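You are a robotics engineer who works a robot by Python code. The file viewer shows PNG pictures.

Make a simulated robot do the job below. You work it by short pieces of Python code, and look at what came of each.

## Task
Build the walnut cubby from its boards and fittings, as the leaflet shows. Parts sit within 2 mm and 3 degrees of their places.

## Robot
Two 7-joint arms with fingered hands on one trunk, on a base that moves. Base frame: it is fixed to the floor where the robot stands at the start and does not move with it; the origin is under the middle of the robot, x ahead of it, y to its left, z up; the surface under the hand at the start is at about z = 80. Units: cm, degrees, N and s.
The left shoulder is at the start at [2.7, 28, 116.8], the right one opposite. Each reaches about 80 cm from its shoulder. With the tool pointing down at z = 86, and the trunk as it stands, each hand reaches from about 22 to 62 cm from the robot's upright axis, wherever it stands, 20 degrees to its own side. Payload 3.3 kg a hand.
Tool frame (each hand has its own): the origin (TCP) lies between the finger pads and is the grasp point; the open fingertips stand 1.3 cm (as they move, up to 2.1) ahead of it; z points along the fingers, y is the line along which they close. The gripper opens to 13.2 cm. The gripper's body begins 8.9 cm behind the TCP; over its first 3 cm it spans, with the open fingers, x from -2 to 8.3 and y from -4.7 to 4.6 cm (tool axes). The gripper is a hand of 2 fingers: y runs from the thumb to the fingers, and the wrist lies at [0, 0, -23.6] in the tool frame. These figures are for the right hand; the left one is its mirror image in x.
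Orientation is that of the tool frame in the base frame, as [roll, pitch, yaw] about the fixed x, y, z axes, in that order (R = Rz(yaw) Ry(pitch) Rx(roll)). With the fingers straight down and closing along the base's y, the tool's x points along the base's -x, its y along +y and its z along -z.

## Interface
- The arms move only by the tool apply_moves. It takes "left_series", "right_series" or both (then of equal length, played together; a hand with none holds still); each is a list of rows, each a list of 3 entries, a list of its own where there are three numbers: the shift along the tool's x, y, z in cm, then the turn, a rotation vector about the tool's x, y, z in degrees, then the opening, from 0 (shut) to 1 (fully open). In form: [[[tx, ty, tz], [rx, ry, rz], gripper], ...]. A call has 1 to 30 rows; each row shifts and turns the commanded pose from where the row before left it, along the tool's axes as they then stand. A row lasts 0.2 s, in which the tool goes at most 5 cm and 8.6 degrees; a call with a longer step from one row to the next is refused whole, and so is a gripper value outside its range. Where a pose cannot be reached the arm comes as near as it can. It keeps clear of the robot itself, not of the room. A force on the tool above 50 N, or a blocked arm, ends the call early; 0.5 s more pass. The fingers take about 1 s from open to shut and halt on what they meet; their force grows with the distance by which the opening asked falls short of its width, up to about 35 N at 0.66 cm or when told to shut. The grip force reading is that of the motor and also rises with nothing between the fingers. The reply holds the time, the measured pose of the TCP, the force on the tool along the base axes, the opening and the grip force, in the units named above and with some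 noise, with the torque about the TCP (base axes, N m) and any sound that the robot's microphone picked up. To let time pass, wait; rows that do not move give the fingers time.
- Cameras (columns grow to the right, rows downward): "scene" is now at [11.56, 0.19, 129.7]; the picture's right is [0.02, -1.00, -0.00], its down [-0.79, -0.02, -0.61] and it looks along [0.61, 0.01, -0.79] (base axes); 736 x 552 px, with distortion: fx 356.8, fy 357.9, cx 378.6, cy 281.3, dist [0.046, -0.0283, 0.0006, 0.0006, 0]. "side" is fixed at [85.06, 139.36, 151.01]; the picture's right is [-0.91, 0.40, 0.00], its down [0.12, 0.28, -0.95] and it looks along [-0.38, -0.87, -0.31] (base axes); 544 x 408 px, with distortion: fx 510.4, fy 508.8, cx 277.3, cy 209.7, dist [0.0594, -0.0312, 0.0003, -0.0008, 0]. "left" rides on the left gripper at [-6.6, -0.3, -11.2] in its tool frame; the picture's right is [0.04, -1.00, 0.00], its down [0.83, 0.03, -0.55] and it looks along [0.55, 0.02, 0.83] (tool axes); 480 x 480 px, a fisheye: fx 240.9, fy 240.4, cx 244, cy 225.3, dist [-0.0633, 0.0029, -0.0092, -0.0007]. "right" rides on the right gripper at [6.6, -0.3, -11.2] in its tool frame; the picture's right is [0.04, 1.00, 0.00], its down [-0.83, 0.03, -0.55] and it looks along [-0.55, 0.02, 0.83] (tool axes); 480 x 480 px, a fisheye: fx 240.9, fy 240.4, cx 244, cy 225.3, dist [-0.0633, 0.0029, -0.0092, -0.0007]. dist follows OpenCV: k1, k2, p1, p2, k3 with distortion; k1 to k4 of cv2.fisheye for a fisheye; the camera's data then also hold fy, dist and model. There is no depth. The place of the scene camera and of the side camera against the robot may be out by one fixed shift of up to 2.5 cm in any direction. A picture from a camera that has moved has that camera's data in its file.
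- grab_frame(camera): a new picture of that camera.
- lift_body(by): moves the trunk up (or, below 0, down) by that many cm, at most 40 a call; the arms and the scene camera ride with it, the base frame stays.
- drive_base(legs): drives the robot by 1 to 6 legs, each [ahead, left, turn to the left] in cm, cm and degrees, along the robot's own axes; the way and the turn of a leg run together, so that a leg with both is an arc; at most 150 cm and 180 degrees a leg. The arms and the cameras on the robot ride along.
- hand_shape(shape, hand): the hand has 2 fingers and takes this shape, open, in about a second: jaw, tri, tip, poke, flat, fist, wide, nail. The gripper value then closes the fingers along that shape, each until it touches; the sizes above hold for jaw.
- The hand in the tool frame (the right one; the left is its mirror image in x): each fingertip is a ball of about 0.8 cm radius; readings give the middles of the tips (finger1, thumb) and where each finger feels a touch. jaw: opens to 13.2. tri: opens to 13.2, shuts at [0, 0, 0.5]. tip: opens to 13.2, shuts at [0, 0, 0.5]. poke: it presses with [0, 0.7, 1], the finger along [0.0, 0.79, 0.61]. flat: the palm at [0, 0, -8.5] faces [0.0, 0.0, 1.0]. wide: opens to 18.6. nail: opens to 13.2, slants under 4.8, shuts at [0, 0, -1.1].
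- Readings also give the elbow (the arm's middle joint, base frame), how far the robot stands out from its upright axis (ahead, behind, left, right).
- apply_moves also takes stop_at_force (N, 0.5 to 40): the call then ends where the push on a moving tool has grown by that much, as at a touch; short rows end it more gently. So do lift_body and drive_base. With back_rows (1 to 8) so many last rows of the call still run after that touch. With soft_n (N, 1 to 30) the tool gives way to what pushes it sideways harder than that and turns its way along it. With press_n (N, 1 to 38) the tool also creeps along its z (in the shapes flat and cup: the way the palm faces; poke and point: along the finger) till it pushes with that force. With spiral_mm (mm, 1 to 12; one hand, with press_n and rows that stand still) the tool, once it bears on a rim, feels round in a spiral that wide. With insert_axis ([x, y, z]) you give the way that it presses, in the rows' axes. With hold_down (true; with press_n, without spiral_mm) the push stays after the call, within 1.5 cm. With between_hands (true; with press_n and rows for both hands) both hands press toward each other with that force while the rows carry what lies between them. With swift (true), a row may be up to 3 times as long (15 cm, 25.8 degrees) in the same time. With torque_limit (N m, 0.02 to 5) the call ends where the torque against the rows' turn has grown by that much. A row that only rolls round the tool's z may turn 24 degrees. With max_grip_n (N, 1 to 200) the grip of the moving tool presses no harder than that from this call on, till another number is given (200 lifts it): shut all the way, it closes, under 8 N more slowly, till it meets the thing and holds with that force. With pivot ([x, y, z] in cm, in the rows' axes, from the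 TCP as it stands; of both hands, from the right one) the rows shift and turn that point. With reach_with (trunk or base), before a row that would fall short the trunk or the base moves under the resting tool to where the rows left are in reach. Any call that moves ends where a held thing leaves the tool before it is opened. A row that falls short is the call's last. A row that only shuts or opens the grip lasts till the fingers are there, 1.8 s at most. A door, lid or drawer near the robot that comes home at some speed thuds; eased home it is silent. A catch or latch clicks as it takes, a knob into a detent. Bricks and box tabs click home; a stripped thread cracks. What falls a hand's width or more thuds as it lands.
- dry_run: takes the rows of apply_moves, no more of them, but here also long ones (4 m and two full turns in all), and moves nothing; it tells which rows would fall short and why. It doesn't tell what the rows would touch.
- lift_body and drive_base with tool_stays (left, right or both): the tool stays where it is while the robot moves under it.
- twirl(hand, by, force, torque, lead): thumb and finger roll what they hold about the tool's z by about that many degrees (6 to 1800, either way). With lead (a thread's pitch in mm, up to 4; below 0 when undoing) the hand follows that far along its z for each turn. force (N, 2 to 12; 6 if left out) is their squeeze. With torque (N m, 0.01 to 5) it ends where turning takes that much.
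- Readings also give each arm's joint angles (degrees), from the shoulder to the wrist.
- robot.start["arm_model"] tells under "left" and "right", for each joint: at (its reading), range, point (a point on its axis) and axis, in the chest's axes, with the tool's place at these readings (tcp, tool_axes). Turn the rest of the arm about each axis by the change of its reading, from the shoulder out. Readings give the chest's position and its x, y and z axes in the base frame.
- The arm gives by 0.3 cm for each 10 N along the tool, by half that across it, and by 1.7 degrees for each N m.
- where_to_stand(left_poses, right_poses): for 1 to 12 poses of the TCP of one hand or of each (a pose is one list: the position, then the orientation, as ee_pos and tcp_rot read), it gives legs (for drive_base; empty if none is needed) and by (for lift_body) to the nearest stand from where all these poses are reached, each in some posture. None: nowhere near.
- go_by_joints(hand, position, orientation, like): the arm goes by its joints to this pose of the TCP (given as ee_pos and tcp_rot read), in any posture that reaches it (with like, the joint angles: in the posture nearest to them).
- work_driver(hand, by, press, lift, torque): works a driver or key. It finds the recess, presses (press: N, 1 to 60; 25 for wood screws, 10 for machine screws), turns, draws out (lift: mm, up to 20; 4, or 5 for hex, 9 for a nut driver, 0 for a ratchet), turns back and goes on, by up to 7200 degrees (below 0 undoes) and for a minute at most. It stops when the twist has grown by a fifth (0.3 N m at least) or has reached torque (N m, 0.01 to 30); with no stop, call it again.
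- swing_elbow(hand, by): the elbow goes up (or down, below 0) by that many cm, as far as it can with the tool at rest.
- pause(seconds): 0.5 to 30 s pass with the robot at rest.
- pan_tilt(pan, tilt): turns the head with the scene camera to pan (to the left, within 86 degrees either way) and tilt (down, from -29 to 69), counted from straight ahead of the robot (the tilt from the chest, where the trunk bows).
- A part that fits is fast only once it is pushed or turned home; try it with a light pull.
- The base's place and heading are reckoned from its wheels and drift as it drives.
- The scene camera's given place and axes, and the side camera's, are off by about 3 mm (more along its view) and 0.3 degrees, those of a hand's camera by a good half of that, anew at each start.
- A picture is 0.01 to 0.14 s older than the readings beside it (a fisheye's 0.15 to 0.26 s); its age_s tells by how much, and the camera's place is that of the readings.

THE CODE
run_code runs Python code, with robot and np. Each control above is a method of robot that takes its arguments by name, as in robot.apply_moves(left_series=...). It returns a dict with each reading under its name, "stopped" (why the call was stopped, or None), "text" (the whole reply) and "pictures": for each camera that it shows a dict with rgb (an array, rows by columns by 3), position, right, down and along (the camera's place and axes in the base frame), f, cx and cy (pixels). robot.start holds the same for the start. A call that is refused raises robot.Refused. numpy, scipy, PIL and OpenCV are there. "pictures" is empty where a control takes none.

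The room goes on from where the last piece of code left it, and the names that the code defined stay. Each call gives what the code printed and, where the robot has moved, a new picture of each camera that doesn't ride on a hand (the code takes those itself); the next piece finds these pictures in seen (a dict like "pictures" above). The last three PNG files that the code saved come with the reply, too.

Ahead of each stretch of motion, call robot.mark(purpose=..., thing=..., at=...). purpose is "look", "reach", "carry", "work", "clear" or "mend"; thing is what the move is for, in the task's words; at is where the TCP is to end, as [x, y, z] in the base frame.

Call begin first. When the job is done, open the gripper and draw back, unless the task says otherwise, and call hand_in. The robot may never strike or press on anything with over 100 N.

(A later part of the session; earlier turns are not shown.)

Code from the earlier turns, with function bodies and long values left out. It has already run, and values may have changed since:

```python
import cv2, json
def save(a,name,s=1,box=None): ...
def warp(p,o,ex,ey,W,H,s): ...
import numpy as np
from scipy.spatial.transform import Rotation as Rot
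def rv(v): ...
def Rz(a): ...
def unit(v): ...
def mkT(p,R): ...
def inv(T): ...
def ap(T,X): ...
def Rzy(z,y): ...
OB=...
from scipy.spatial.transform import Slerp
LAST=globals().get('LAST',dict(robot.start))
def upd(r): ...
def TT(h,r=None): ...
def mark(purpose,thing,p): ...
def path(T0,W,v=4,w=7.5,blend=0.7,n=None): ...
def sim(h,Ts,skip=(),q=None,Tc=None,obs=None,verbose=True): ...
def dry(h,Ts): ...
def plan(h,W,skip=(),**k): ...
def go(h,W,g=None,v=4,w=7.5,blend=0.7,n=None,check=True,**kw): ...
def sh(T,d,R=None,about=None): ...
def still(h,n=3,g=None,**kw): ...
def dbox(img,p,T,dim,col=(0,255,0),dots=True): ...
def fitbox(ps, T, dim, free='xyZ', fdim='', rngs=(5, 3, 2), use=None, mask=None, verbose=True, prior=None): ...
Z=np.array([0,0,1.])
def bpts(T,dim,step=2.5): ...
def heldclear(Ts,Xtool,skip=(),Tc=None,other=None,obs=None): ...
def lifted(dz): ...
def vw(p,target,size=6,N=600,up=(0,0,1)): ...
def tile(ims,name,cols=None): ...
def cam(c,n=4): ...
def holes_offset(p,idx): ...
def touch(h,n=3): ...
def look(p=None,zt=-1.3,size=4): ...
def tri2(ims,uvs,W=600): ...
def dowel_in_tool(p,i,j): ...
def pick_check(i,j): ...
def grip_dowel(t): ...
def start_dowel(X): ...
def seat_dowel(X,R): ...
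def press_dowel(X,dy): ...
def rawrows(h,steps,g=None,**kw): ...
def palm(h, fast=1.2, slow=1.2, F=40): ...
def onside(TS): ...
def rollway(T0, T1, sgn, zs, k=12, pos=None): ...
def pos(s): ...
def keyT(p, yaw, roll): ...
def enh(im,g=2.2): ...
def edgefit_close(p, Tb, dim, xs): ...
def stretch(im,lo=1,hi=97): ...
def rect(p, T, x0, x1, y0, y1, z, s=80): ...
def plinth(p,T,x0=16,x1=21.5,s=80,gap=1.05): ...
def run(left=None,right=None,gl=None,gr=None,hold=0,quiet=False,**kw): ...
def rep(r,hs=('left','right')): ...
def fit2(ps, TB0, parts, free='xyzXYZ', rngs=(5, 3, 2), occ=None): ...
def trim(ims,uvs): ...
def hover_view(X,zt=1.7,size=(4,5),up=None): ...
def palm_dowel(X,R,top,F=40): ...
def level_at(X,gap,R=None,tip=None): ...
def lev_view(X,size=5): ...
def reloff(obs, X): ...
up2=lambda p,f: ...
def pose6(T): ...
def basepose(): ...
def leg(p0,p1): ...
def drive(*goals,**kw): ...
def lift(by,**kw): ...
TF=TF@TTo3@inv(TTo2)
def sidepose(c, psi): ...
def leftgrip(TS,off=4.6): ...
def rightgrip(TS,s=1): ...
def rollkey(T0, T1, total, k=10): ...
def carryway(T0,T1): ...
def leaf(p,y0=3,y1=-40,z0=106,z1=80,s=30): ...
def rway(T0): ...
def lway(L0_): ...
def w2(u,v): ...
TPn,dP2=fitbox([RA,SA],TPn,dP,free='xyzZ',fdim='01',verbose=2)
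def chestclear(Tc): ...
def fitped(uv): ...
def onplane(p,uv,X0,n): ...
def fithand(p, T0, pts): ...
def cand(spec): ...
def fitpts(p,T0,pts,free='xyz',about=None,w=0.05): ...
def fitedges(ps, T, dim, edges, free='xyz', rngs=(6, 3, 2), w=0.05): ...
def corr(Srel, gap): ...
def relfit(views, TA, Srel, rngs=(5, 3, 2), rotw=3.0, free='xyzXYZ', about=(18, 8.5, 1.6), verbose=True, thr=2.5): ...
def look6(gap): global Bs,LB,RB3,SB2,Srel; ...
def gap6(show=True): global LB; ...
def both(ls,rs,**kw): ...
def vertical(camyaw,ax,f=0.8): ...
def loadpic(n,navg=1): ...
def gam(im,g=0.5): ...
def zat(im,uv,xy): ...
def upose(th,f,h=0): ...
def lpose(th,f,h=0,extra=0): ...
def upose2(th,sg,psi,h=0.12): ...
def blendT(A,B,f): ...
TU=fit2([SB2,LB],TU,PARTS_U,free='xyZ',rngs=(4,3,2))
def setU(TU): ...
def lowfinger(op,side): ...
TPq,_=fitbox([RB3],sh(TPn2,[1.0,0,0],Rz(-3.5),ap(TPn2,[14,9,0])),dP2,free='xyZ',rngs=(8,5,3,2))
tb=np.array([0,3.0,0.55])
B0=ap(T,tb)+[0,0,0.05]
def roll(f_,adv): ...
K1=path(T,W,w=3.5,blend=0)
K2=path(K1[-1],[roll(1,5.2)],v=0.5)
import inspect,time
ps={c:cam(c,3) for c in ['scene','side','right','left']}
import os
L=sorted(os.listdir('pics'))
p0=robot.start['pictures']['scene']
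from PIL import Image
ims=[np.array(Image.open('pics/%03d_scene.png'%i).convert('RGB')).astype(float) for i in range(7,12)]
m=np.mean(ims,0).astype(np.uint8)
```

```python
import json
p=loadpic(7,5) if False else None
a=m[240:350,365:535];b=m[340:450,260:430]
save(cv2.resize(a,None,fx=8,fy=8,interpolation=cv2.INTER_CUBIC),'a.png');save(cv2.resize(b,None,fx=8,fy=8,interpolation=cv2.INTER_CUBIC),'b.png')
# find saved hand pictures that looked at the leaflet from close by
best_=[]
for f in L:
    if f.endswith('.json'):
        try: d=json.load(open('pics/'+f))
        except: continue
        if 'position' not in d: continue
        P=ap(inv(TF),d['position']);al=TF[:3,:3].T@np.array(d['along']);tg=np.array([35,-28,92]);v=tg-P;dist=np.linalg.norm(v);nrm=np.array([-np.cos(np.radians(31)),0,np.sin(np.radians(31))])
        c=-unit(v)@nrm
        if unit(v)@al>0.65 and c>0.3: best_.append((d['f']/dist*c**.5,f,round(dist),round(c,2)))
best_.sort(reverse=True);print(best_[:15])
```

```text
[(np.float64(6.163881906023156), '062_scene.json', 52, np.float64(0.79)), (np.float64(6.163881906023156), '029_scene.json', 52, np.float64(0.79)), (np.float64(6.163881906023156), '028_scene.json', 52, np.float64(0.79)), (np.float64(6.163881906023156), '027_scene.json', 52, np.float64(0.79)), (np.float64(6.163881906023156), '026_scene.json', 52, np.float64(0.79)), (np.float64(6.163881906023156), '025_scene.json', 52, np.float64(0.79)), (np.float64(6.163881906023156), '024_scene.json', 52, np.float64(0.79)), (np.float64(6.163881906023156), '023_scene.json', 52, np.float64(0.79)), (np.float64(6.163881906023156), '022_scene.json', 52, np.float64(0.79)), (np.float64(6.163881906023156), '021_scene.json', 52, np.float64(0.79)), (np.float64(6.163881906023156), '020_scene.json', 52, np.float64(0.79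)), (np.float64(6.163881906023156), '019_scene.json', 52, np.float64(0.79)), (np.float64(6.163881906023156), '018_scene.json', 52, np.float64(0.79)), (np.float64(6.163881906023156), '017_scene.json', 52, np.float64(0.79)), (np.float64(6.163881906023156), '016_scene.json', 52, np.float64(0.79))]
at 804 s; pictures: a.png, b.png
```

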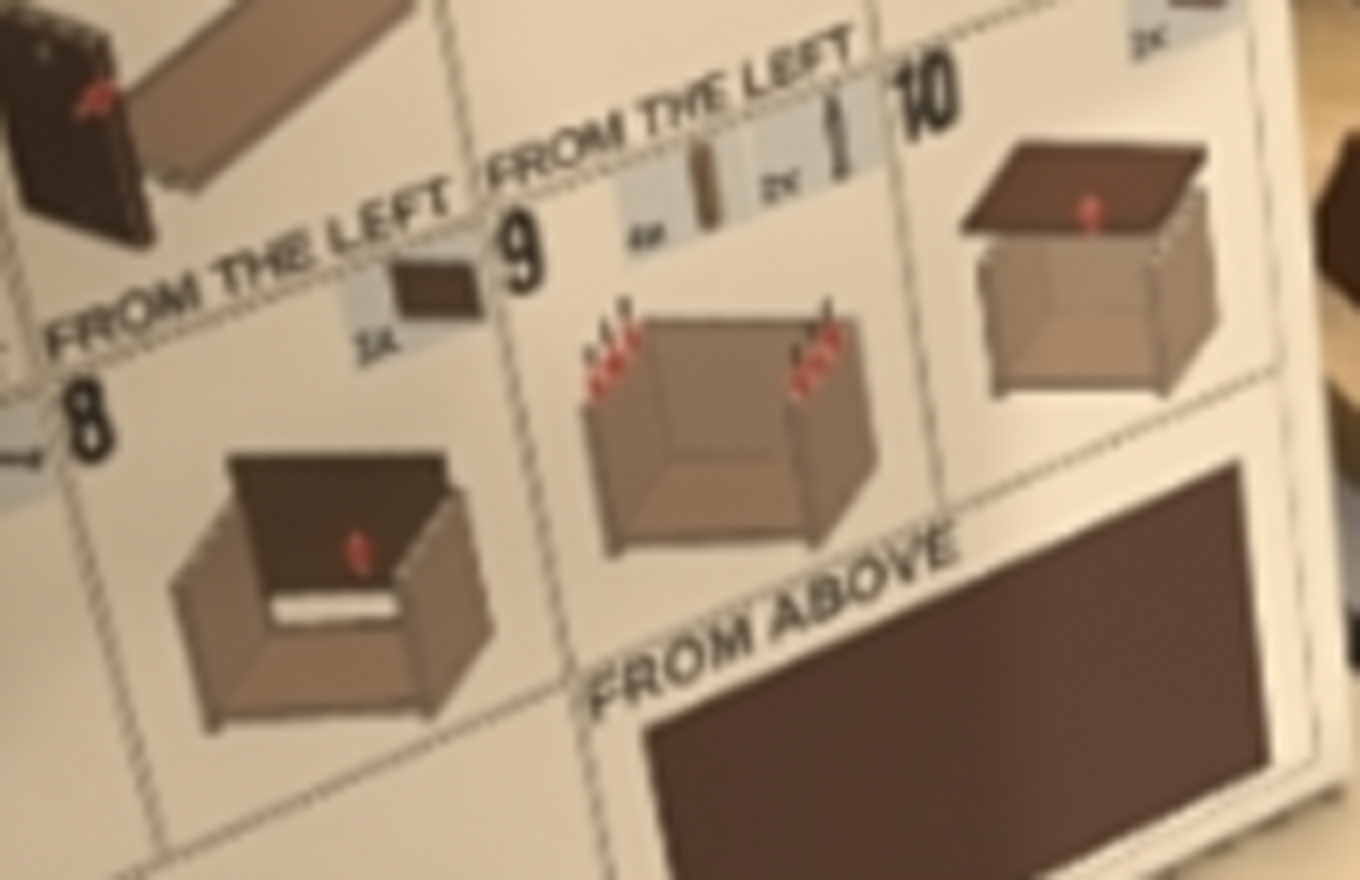

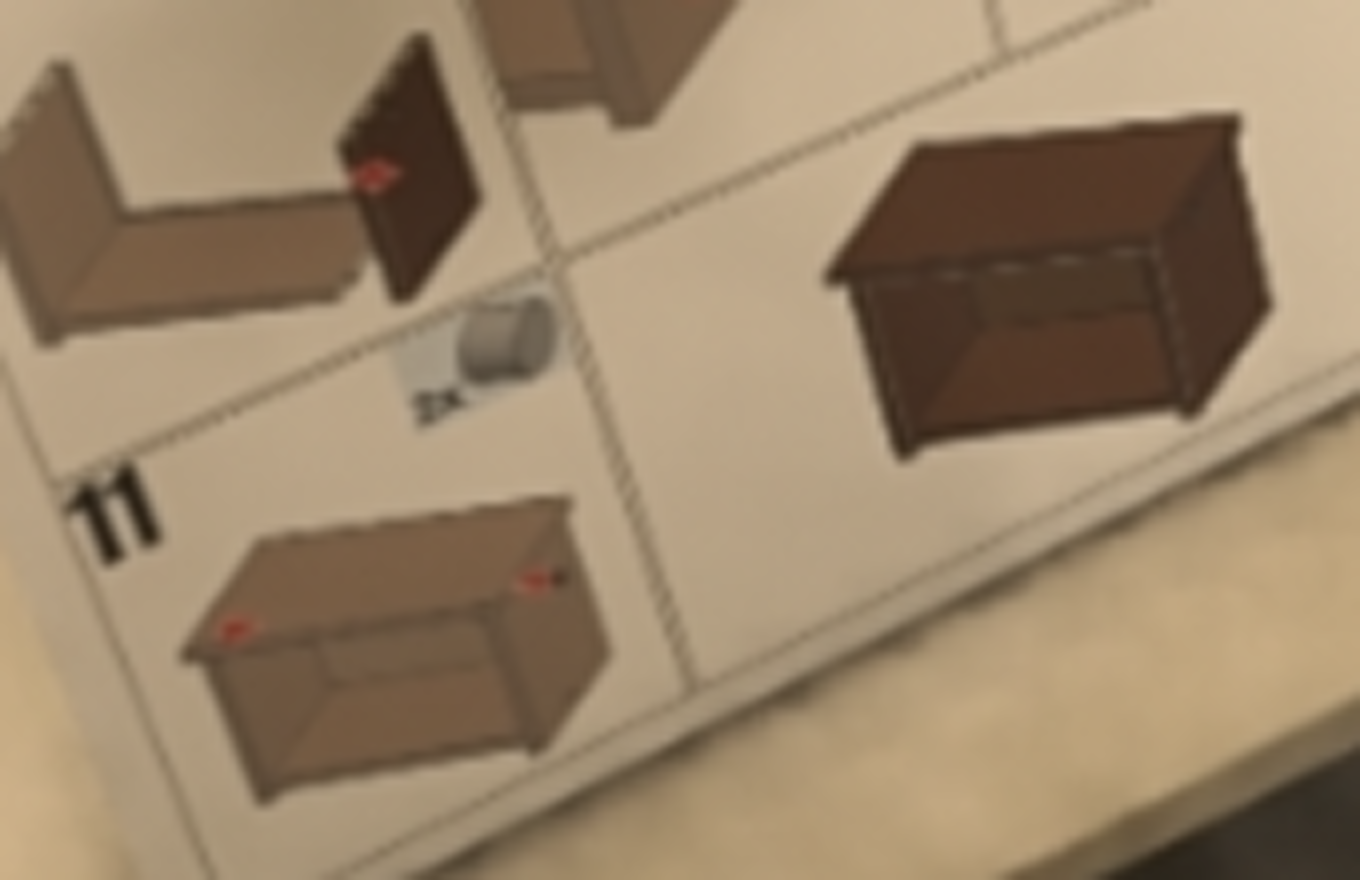

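```python
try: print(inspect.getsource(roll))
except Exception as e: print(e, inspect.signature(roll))
print(type(K1),type(K2))
for K in (K1,K2):
    for T in K[::max(1,len(K)//3)]+[K[-1]]: print(ap(T,tb).round(2),T[:3,2].round(2))
    print()
for dz in (0,-2,-4):
    Q,E,c=sim('right',list(K1)+list(K2),skip=('panel','table','top','cam1','cam2'),Tc=lifted(dz))
print(dry('right',list(K1)+list(K2)))
T,d=fitbox([ps['right'],ps['scene']],TPq@mkT([0,0,-0.3],np.eye(3)) if False else TPq,dP2,free='xyZ')
print(ap(TPq,[[0,0,0],[dP2[0],0,0],[dP2[0],dP2[1],0],[0,dP2[1],0]]).round(1))
im=vw(ps['right'],[67,8,81],12,700,up=(0,0,1));save(im,'a.png')
im=vw(ps['side'],[75,5,81],30,700,up=(0,0,1));save(im,'b.png')
```

```text
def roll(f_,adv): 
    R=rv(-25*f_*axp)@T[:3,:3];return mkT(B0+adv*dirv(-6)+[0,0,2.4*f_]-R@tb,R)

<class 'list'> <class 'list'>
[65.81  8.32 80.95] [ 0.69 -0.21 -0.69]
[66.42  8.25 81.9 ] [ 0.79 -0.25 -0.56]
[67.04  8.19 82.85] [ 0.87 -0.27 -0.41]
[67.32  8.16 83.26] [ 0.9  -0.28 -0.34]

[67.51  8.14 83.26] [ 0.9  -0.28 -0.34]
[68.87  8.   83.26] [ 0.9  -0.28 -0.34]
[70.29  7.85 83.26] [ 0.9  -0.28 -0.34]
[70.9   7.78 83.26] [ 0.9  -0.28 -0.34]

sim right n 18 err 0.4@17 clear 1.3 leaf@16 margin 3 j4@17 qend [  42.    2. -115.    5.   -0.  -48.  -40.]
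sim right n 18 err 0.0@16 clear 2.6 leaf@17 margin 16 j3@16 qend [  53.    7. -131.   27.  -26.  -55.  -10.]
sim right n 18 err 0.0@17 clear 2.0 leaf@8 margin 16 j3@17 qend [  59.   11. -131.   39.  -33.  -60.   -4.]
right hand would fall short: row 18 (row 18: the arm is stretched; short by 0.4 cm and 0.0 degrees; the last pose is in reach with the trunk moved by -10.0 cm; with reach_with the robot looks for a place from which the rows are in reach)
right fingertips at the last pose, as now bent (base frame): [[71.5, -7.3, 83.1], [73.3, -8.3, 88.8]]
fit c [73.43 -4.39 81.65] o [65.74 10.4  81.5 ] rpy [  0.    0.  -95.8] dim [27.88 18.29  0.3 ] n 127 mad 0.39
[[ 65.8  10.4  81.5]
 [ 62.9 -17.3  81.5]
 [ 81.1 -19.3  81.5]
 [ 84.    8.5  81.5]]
at 804 s; pictures: scene, side, a.png, b.png
```

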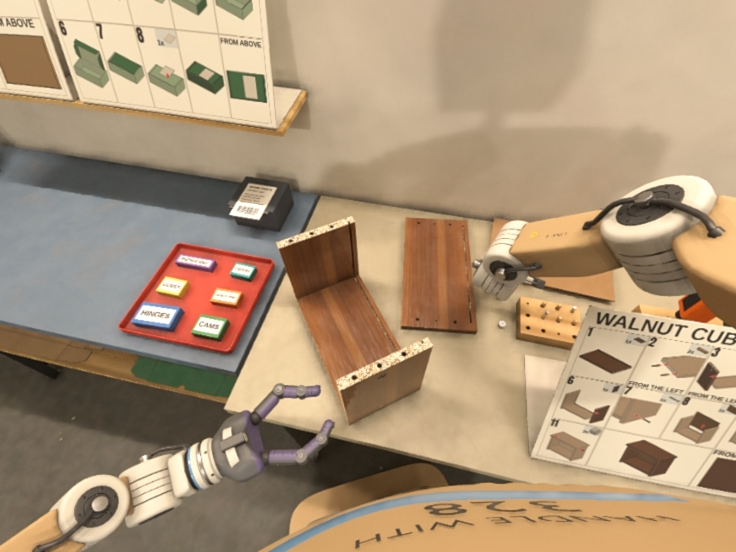

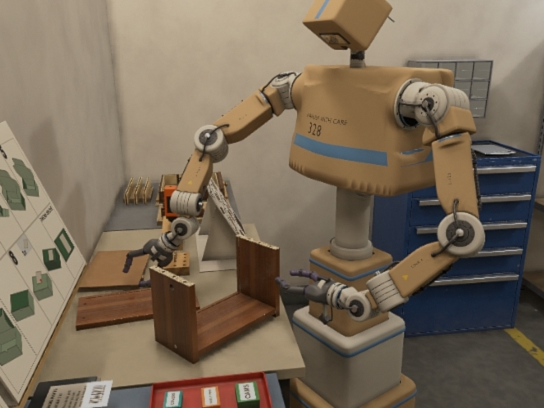

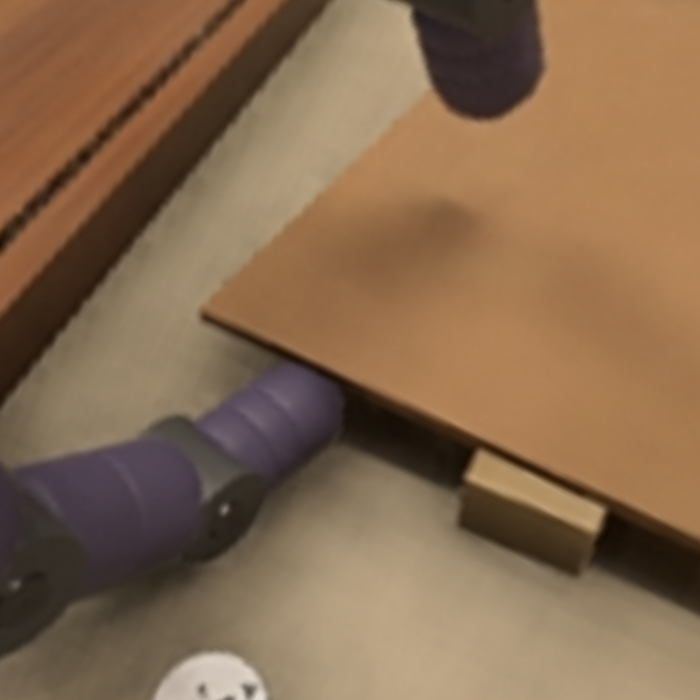

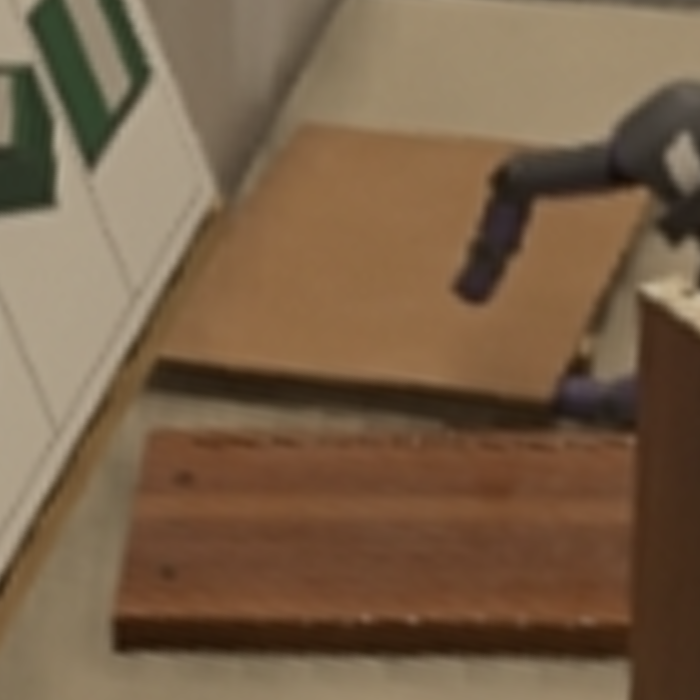

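```python
mark("reach","back panel",K2[-1][:3,3])
r=lift(-2.5,tool_stays='right');rep(r,'right')
print(ap(TT('right'),tb).round(2),B0)
r=run(right=K1)
pr=cam('right',2);psd=cam('side',3)
tile([vw(pr,[68,8,82.5],12,600),vw(psd,[75,5,82],30,600)],'a.png')
```

```text
chest [8.67, 20.86, 134.63] None
t 805.0 stopped: None chest z 134.63 {'right_touch': [[0.01, 3.47, 0.97], None]}
  right p [67.39  7.82 83.32] z [0.674, -0.21, -0.708] y [-0.678, 0.206, -0.706] F [-0.1  0.2  4.8] M [0.03 0.12 0.  ] open 4.35 gf 0.1 tips [[-0.05, 3.05, 0.53], [-0.1, -3.12, 0.51]] q [66, 21, -124, 57, -39, -44, -5]
[65.73  8.33 80.81] [65.73  8.33 80.86]
t 807.2 stopped: None chest z 134.63 {'right_touch': [[0.04, 2.23, 0.41], None]}
  right p [67.88  7.95 86.18] z [0.899, -0.276, -0.339] y [-0.325, 0.096, -0.941] F [-0.1  0.4 -1. ] M [-0.04  0.    0.01] open 4.41 gf 0.0 tips [[0.02, 2.96, 0.48], [-0.1, -3.12, 0.51]] q [57, 12, -128, 47, -36, -69, 0]
at 807 s; pictures: scene, side, a.png
```

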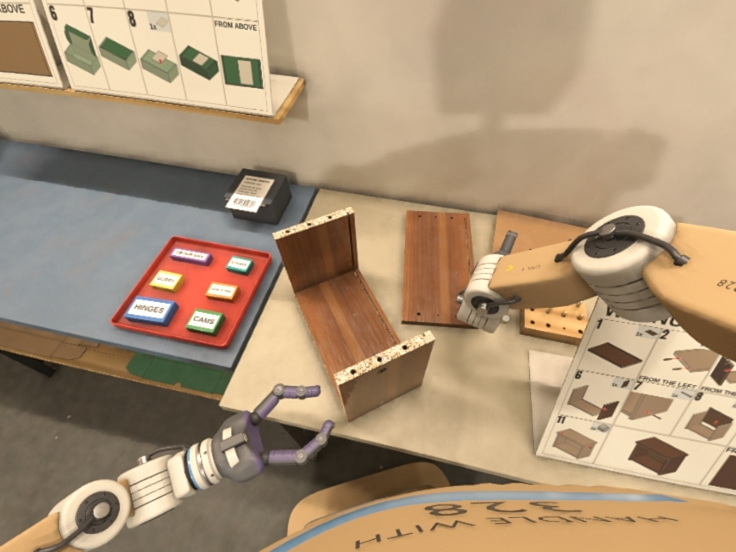

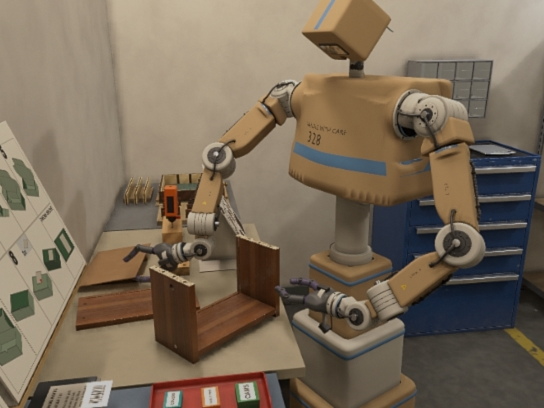

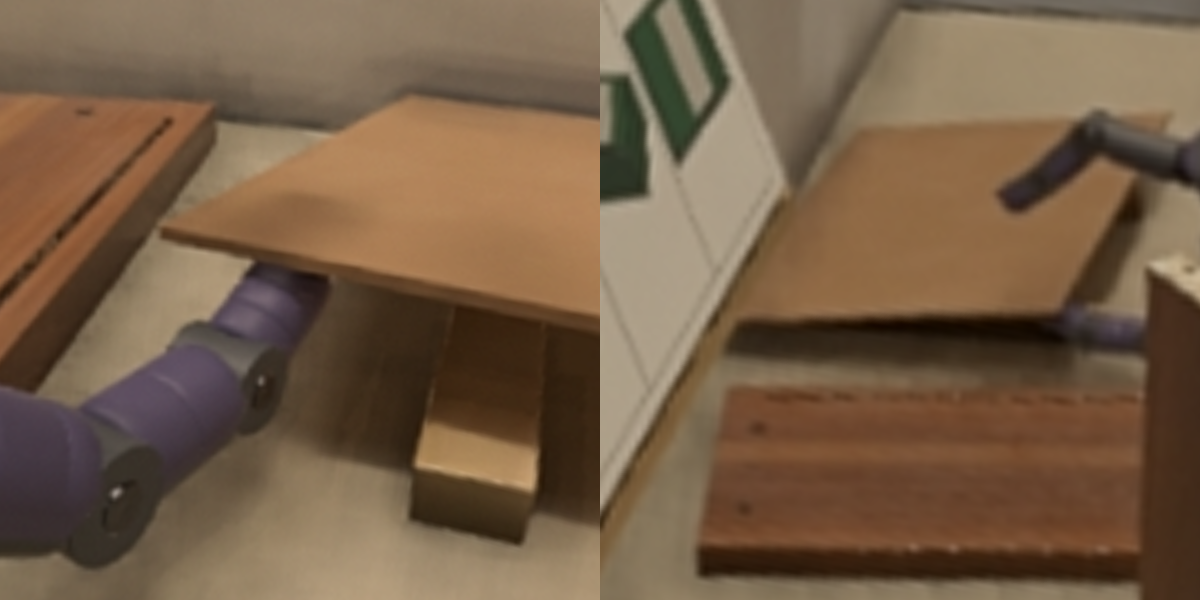

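```python
r=run(right=K2,stop_at_force=6)
pr=cam('right',2);psd=cam('side',3);psc=cam('scene',3)
tile([vw(pr,[70,8,83.5],14,600),vw(psd,[75,5,82],30,600)],'a.png');save(pr,'b.png',1.5)
```

```text
t 809.5 stopped: None chest z 134.69 {'right_touch': [[0.0, 2.29, 0.39], None]}
  right p [71.45  7.57 86.28] z [0.899, -0.276, -0.339] y [-0.325, 0.096, -0.941] F [-0.6 -0.5 -0.8] M [-0.03  0.    0.01] open 4.5 gf 0.1 tips [[0.01, 2.95, 0.5], [-0.1, -3.12, 0.51]] q [56, 9, -131, 35, -29, -60, -6]
at 810 s; pictures: scene, side, a.png, b.png
```

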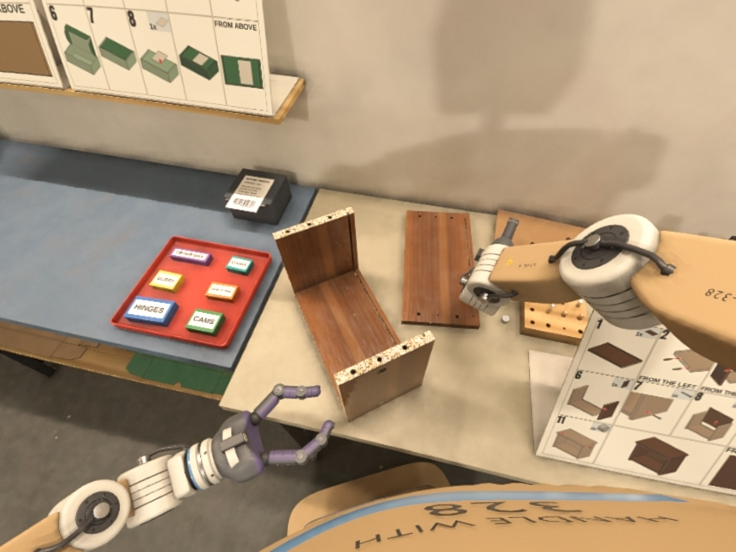

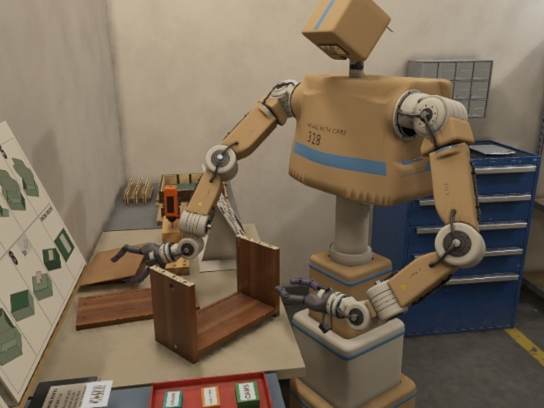

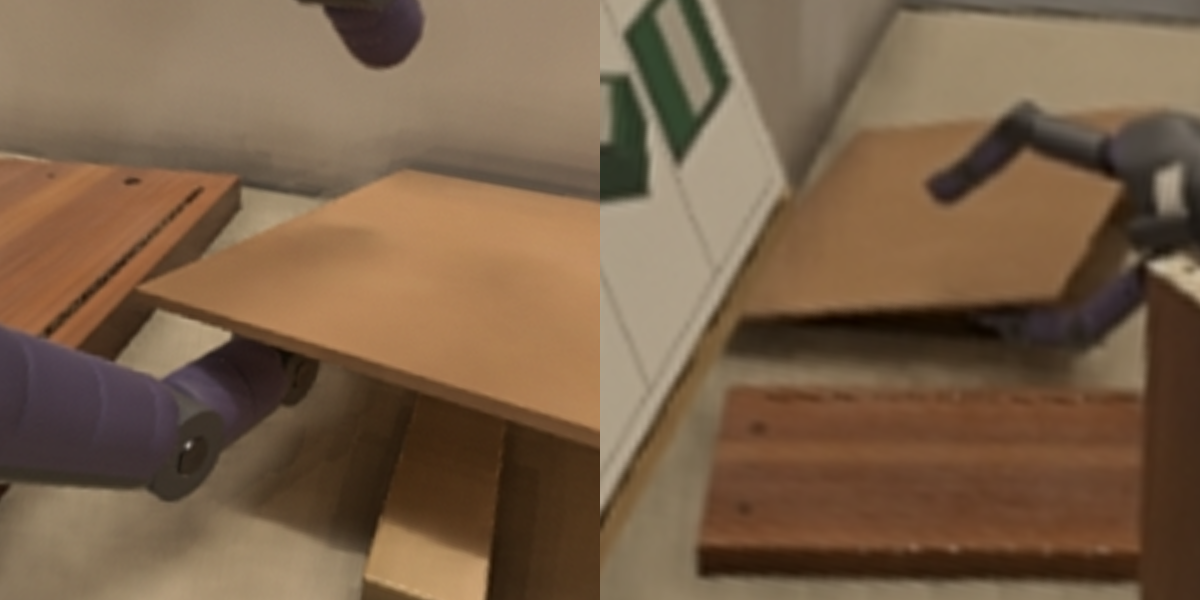

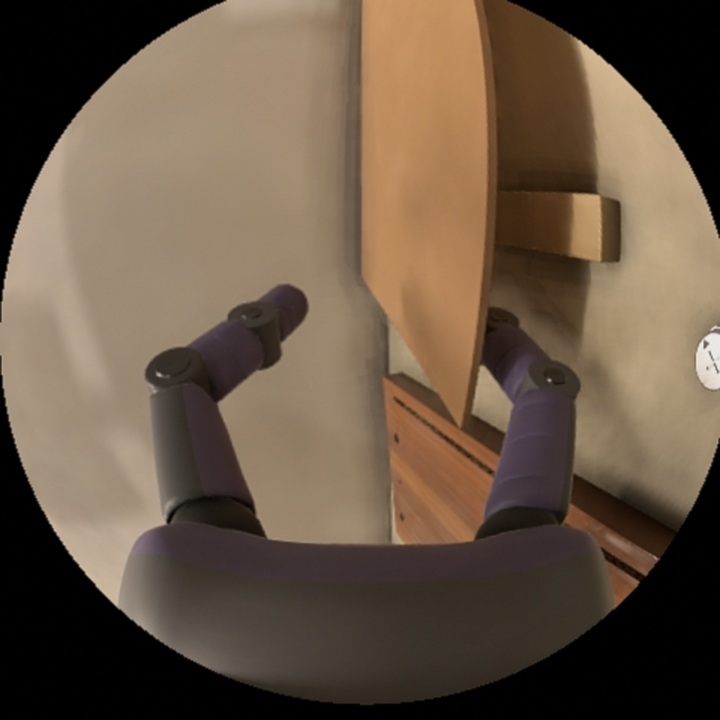

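```python
Tr=TT('right')
# panel pose now (tilted about its far edge)
ax=TPq[:3,0]
T0=sh(TPq,[0.8,-0.1,0],rv(-12*ax*np.sign((rv(-12*ax)@(-TPq[:3,1]))[2])),ap(TPq,[14,dP2[1],0]))
print(ap(T0,[[0,0,0],[dP2[0],0,0],[dP2[0],dP2[1],0],[0,dP2[1],0]]).round(1))
Tp,_=fitbox([pr,psc],T0,dP2,free='xyzXYZ',rngs=(12,8,5,3,2),verbose=2)
print(ap(Tp,[[0,0,0],[dP2[0],0,0],[dP2[0],dP2[1],0],[0,dP2[1],0]]).round(1))
print('ball in panel',ap(inv(Tp)@Tr,tb).round(2),'tool axes in panel',(Tp[:3,:3].T@Tr[:3,:3]).round(2))
im=up2(pr) if False else pr
a=pr['rgb'].copy();dbox(a,pr,Tp,dP2);b=psc['rgb'].copy();dbox(b,psc,Tp,dP2);save(a,'a.png',1.6);save(b,'b.png',4,box=(450,170,660,340))
```

```text
[[ 67.   10.3  85.3]
 [ 64.1 -17.5  85.3]
 [ 81.9 -19.4  81.5]
 [ 84.8   8.4  81.5]]
fit c [74.17 -4.46 83.28] o [67.02 10.5  85.06] rpy [-11.29   0.54 -97.36] dim [27.88 18.29  0.3 ] n 170 mad 0.20
    right [(0, 18, 0.01), (3, 36, 0.06), (5, 19, -0.48)]
    scene [(0, 14, -0.85), (3, 39, -0.06), (4, 23, 0.43), (7, 15, -0.56)]
[[ 67.   10.5  85.1]
 [ 63.5 -17.1  84.8]
 [ 81.3 -19.4  81.2]
 [ 84.8   8.2  81.5]]
ball in panel [ 2.28  4.53 -0.9 ] tool axes in panel [[ 0.99 -0.04  0.16]
 [-0.17 -0.14  0.98]
 [-0.02 -0.99 -0.15]]
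at 810 s; pictures: a.png, b.png
```

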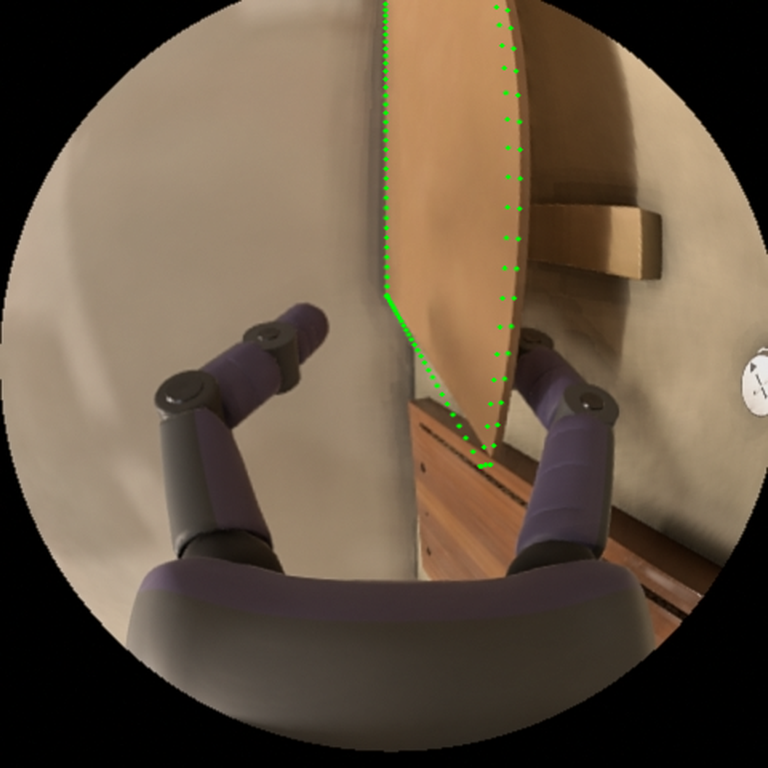

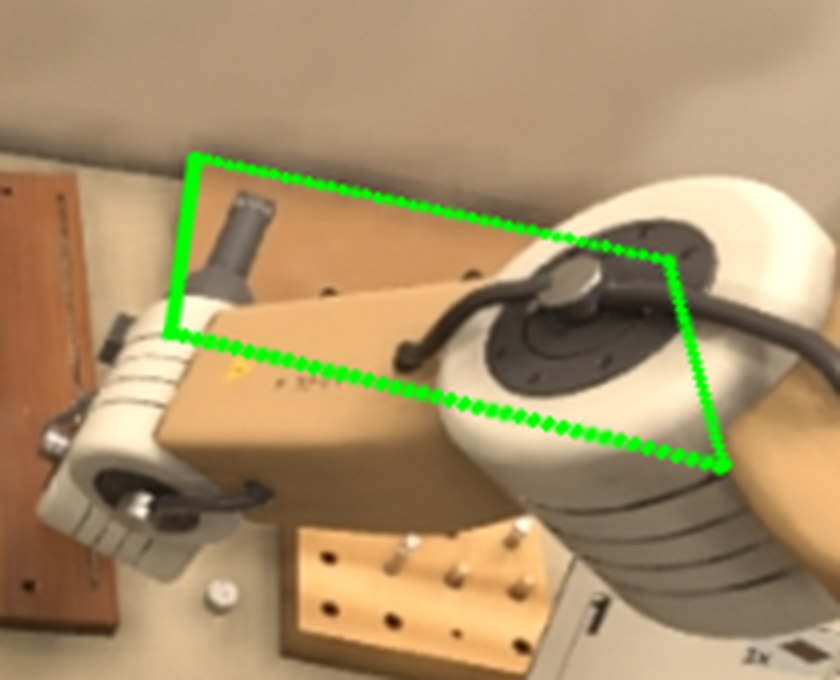

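```python
Rtp=Rzy([0.17,0.985,0],[0,0,-1]);TtP=mkT(np.array([2.0,4.5,0.15])-Rtp@[0,0,0.5],Rtp)   # tool in panel
PF=mkT([27.35,1.35,19.3],np.array([[-1,0,0],[0,0,-1],[0,-1,0]],float).T)
TPf=TU@PF
Th=sh(TPf@TtP,[0,0,19.5]);Te=sh(TPf@TtP,[0,0,3.5])
print(Th[:3,3],Th[:3,2],Th[:3,0])
Xp=ap(inv(TtP),bpts(np.eye(4),dP2))
OB.pop('panel',None)
W=[sh(Tr,[-1,0,4]),sh(Tr,[-4,3,13],rv(20*Tr[:3,0]*np.sign((rv(20*Tr[:3,0])@Tr[:3,2])[2]*-1+Tr[:3,2][2]))),None,Th]
W[2]=mkT([62,26,117],Slerp([0,1],Rot.from_matrix([W[1][:3,:3],Th[:3,:3]]))(0.75).as_matrix())
print([w[:3,2].round(2) for w in W])
for dz in (0,5,10):
    print('dz',dz);Ts=path(Tr,W);Q,E,c=sim('right',Ts,Tc=lifted(dz),skip=('table','top'))
    Q2,E,c=sim('right',path(Th,[Te]),q=Q[-1],Tc=lifted(dz))
heldclear(Ts,Xp)
```

```text
[ 57.47  39.35 115.99] [-0.14 -0.1  -0.99] [-0.79 -0.59  0.17]
[array([ 0.9 , -0.28, -0.34]), array([ 0.73, -0.23, -0.64]), array([ 0.09, -0.2 , -0.98]), array([-0.14, -0.1 , -0.99])]
dz 0
sim right n 16 err 10.5@15 clear 3.0 leaf@0 margin 1 j3@4 qend [ 114.  -16. -146.   37.  -36.   75.   74.]
sim right n 6 err 11.7@4 clear 8.5 Ul@5 margin 1 j2@0 qend [  94.  -16. -146.   30.  -35.   64.   71.]
dz 5
sim right n 16 err 5.3@15 clear 1.0 leaf@0 margin 1 j6@9 qend [  76.  -21.   -4.   27.   -1. -111.  -81.]
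sim right n 6 err 7.4@5 clear 8.9 Ul@5 margin 2 j2@0 qend [ 60. -20. -10.  27.  -0. -95. -82.]
dz 10
sim right n 16 err 8.8@13 clear 1.4 leaf@0 margin 1 j3@2 qend [ 101.  -17. -146.   34.  -45.   64.   64.]
sim right n 6 err 15.5@5 clear 11.3 self@4 margin 1 j2@0 qend [  85.  -14. -146.   29.  -23.   60.   80.]
held {'leaf': (3.8, 10), 'wall': (0.3, 0), 'table': (1.2, 0), 'drv': (5.1, 2), 'holder': (3.4, 0), 'bolt2': (5.7, 7), 'Ul': (1.7, 15), 'Ur': (1.7, 15)}
at 810 s; pictures: none, as the robot has not moved
```

```python
print(LAST['stands out'],LAST['trunk travel left (down, up)'])
xa=np.cross(Z,Tr[:3,2]);xa=unit(xa)   # pitch-down axis
print((rv(10*xa)@Tr[:3,2]).round(2))
W=[sh(Tr,[-0.8,0.2,3.5]),sh(Tr,[-4,3,12],rv(20*xa)),sh(Tr,[-10,9,21],Rz(-8)@rv(45*xa))]
Ts=plan('right',W,skip=('table',),v=3.5,w=6)
heldclear(Ts,Xp)
print(W[-1].round(2))
```

```text
[57.9, 30.1, 49.1, 44.6] [-62.8, 13.3]
[ 0.83 -0.25 -0.5 ]
sim right n 11 err 0.0@0 clear 2.8 leaf@0 margin 1 j5@10 qend [ 103.   19. -113.   80.  -83.   -9.   21.]
  dry: every row is in reach
held {'wall': (0.2, 0), 'table': (1.0, 0), 'drv': (5.2, 2), 'holder': (3.5, 1), 'bolt2': (3.7, 9)}
[[ -0.42  -0.82   0.39  61.45]
 [ -0.91   0.38  -0.18  16.57]
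 [  0.    -0.43  -0.9  107.28]
 [  0.     0.     0.     1.  ]]
at 810 s; pictures: scene, side
```

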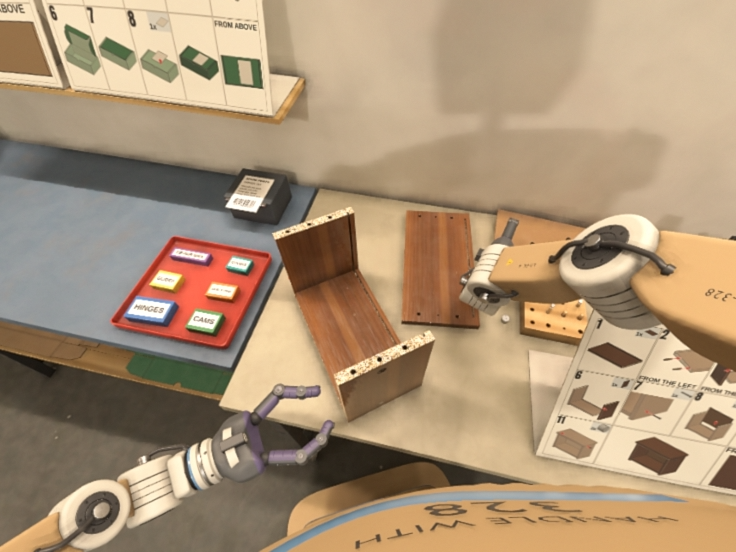

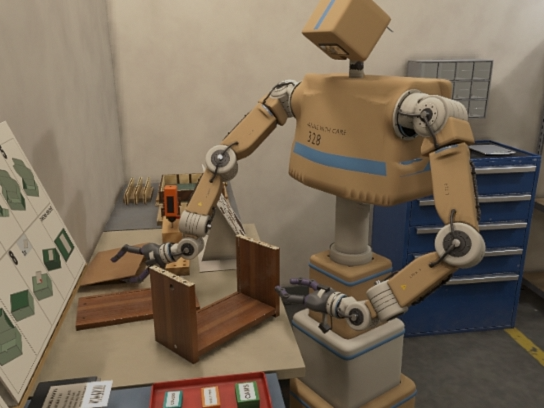

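```python
mark("carry","back panel",Te[:3,3])
r=still('right',1,g=0,max_grip_n=200);r=upd(robot.pause(seconds=0.5));rep(r,'right')
pr=cam('right',2)
Tr=TT('right')
if r['right_grip_force']>15 and r['right_opening']>-0.2:
    r=go('right',[sh(Tr,[-0.8,0.2,3.5]),sh(Tr,[-3,2,9],rv(10*xa))],v=3,w=5)
pr2=cam('right',2);psd=cam('side',3);psc=cam('scene',3)
tile([pr,pr2],'a.png');save(vw(psd,[72,0,90],45,700),'b.png')
```

```text
t 812.0 stopped: None chest z 134.69 {'left_mean force': [-0.12, -0.06, -0.04], 'right_mean force': [-0.06, 0.02, -0.35], 'right_touch': [[0.08, 1.3, 0.15], [-0.11, 0.89, 0.11]]}
  right p [71.48  7.56 86.26] z [0.9, -0.276, -0.339] y [-0.324, 0.097, -0.941] F [-0.2  1.2  0.3] M [ 0.01 -0.06  0.02] open 1.23 gf 34.9 tips [[0.02, 1.68, 0.28], [0.0, 0.55, -0.08]] q [56, 9, -131, 35, -29, -59, -6]
t 812.5 stopped: None chest z 134.69 {'left_mean force': [0.08, -0.42, 0.36], 'right_mean force': [-0.2, 0.15, 0.0], 'right_touch': [[0.1, 1.26, 0.02], [-0.12, 1.01, 0.01]]}
  right p [71.48  7.56 86.27] z [0.9, -0.276, -0.339] y [-0.324, 0.097, -0.941] F [-0.2  0.6 -0.4] M [ 0.02  0.01 -0.05] open 1.19 gf 34.3 tips [[0.02, 1.68, 0.28], [0.0, 0.55, -0.08]] q [56, 9, -131, 35, -29, -59, -6]
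t 813.9 stopped: None chest z 134.56 {'right_touch': [[0.04, 1.29, 0.2], [-0.1, 0.84, 0.01]]}
  right p [68.49  9.55 95.06] z [0.827, -0.253, -0.503] y [-0.478, 0.157, -0.864] F [-0.2  0.1 -1.4] M [0.11 0.01 0.01] open 1.13 gf 34.9 tips [[0.02, 1.68, 0.28], [0.01, 0.45, 0.0]] q [70, 25, -109, 75, -64, -70, 6]
at 814 s; pictures: scene, side, a.png, b.png
```

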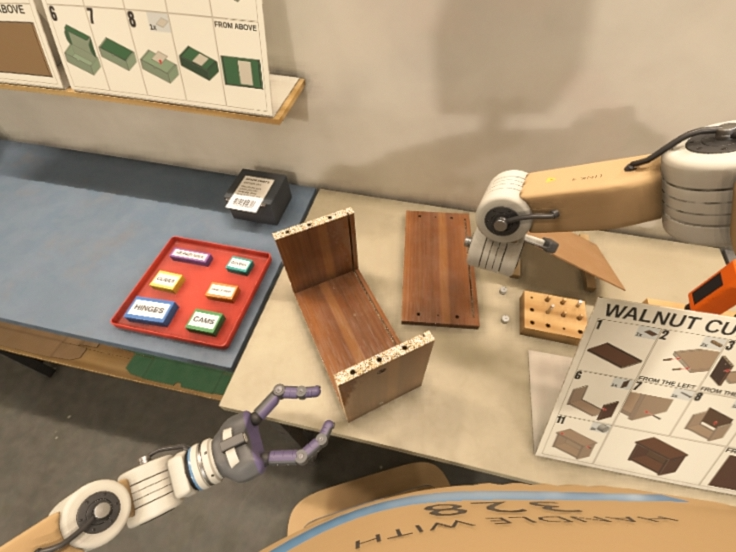

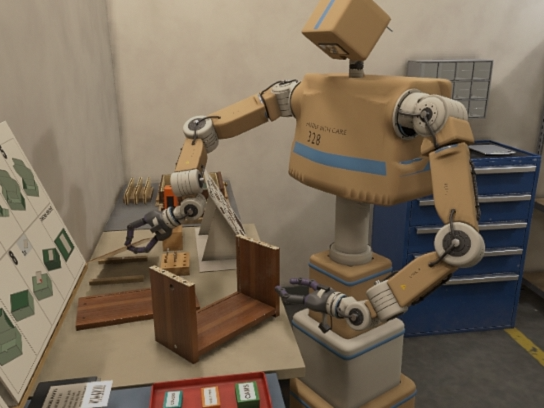

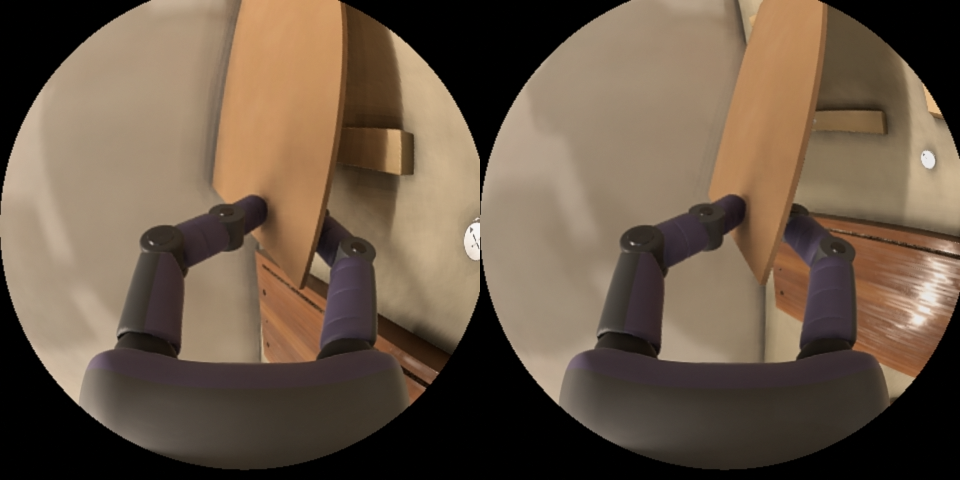

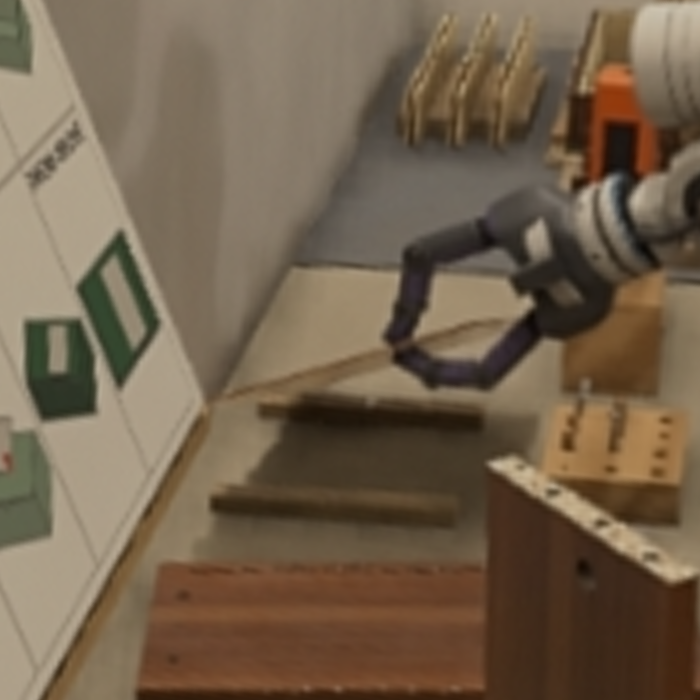

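```python
save(pr2,'a.png',2.5);save(psc,'b.png',5,box=(450,170,660,340))
```

```text
(p, T0, pts, free='xyz', about=None, w=0.05)
at 814 s; pictures: a.png, b.png
```

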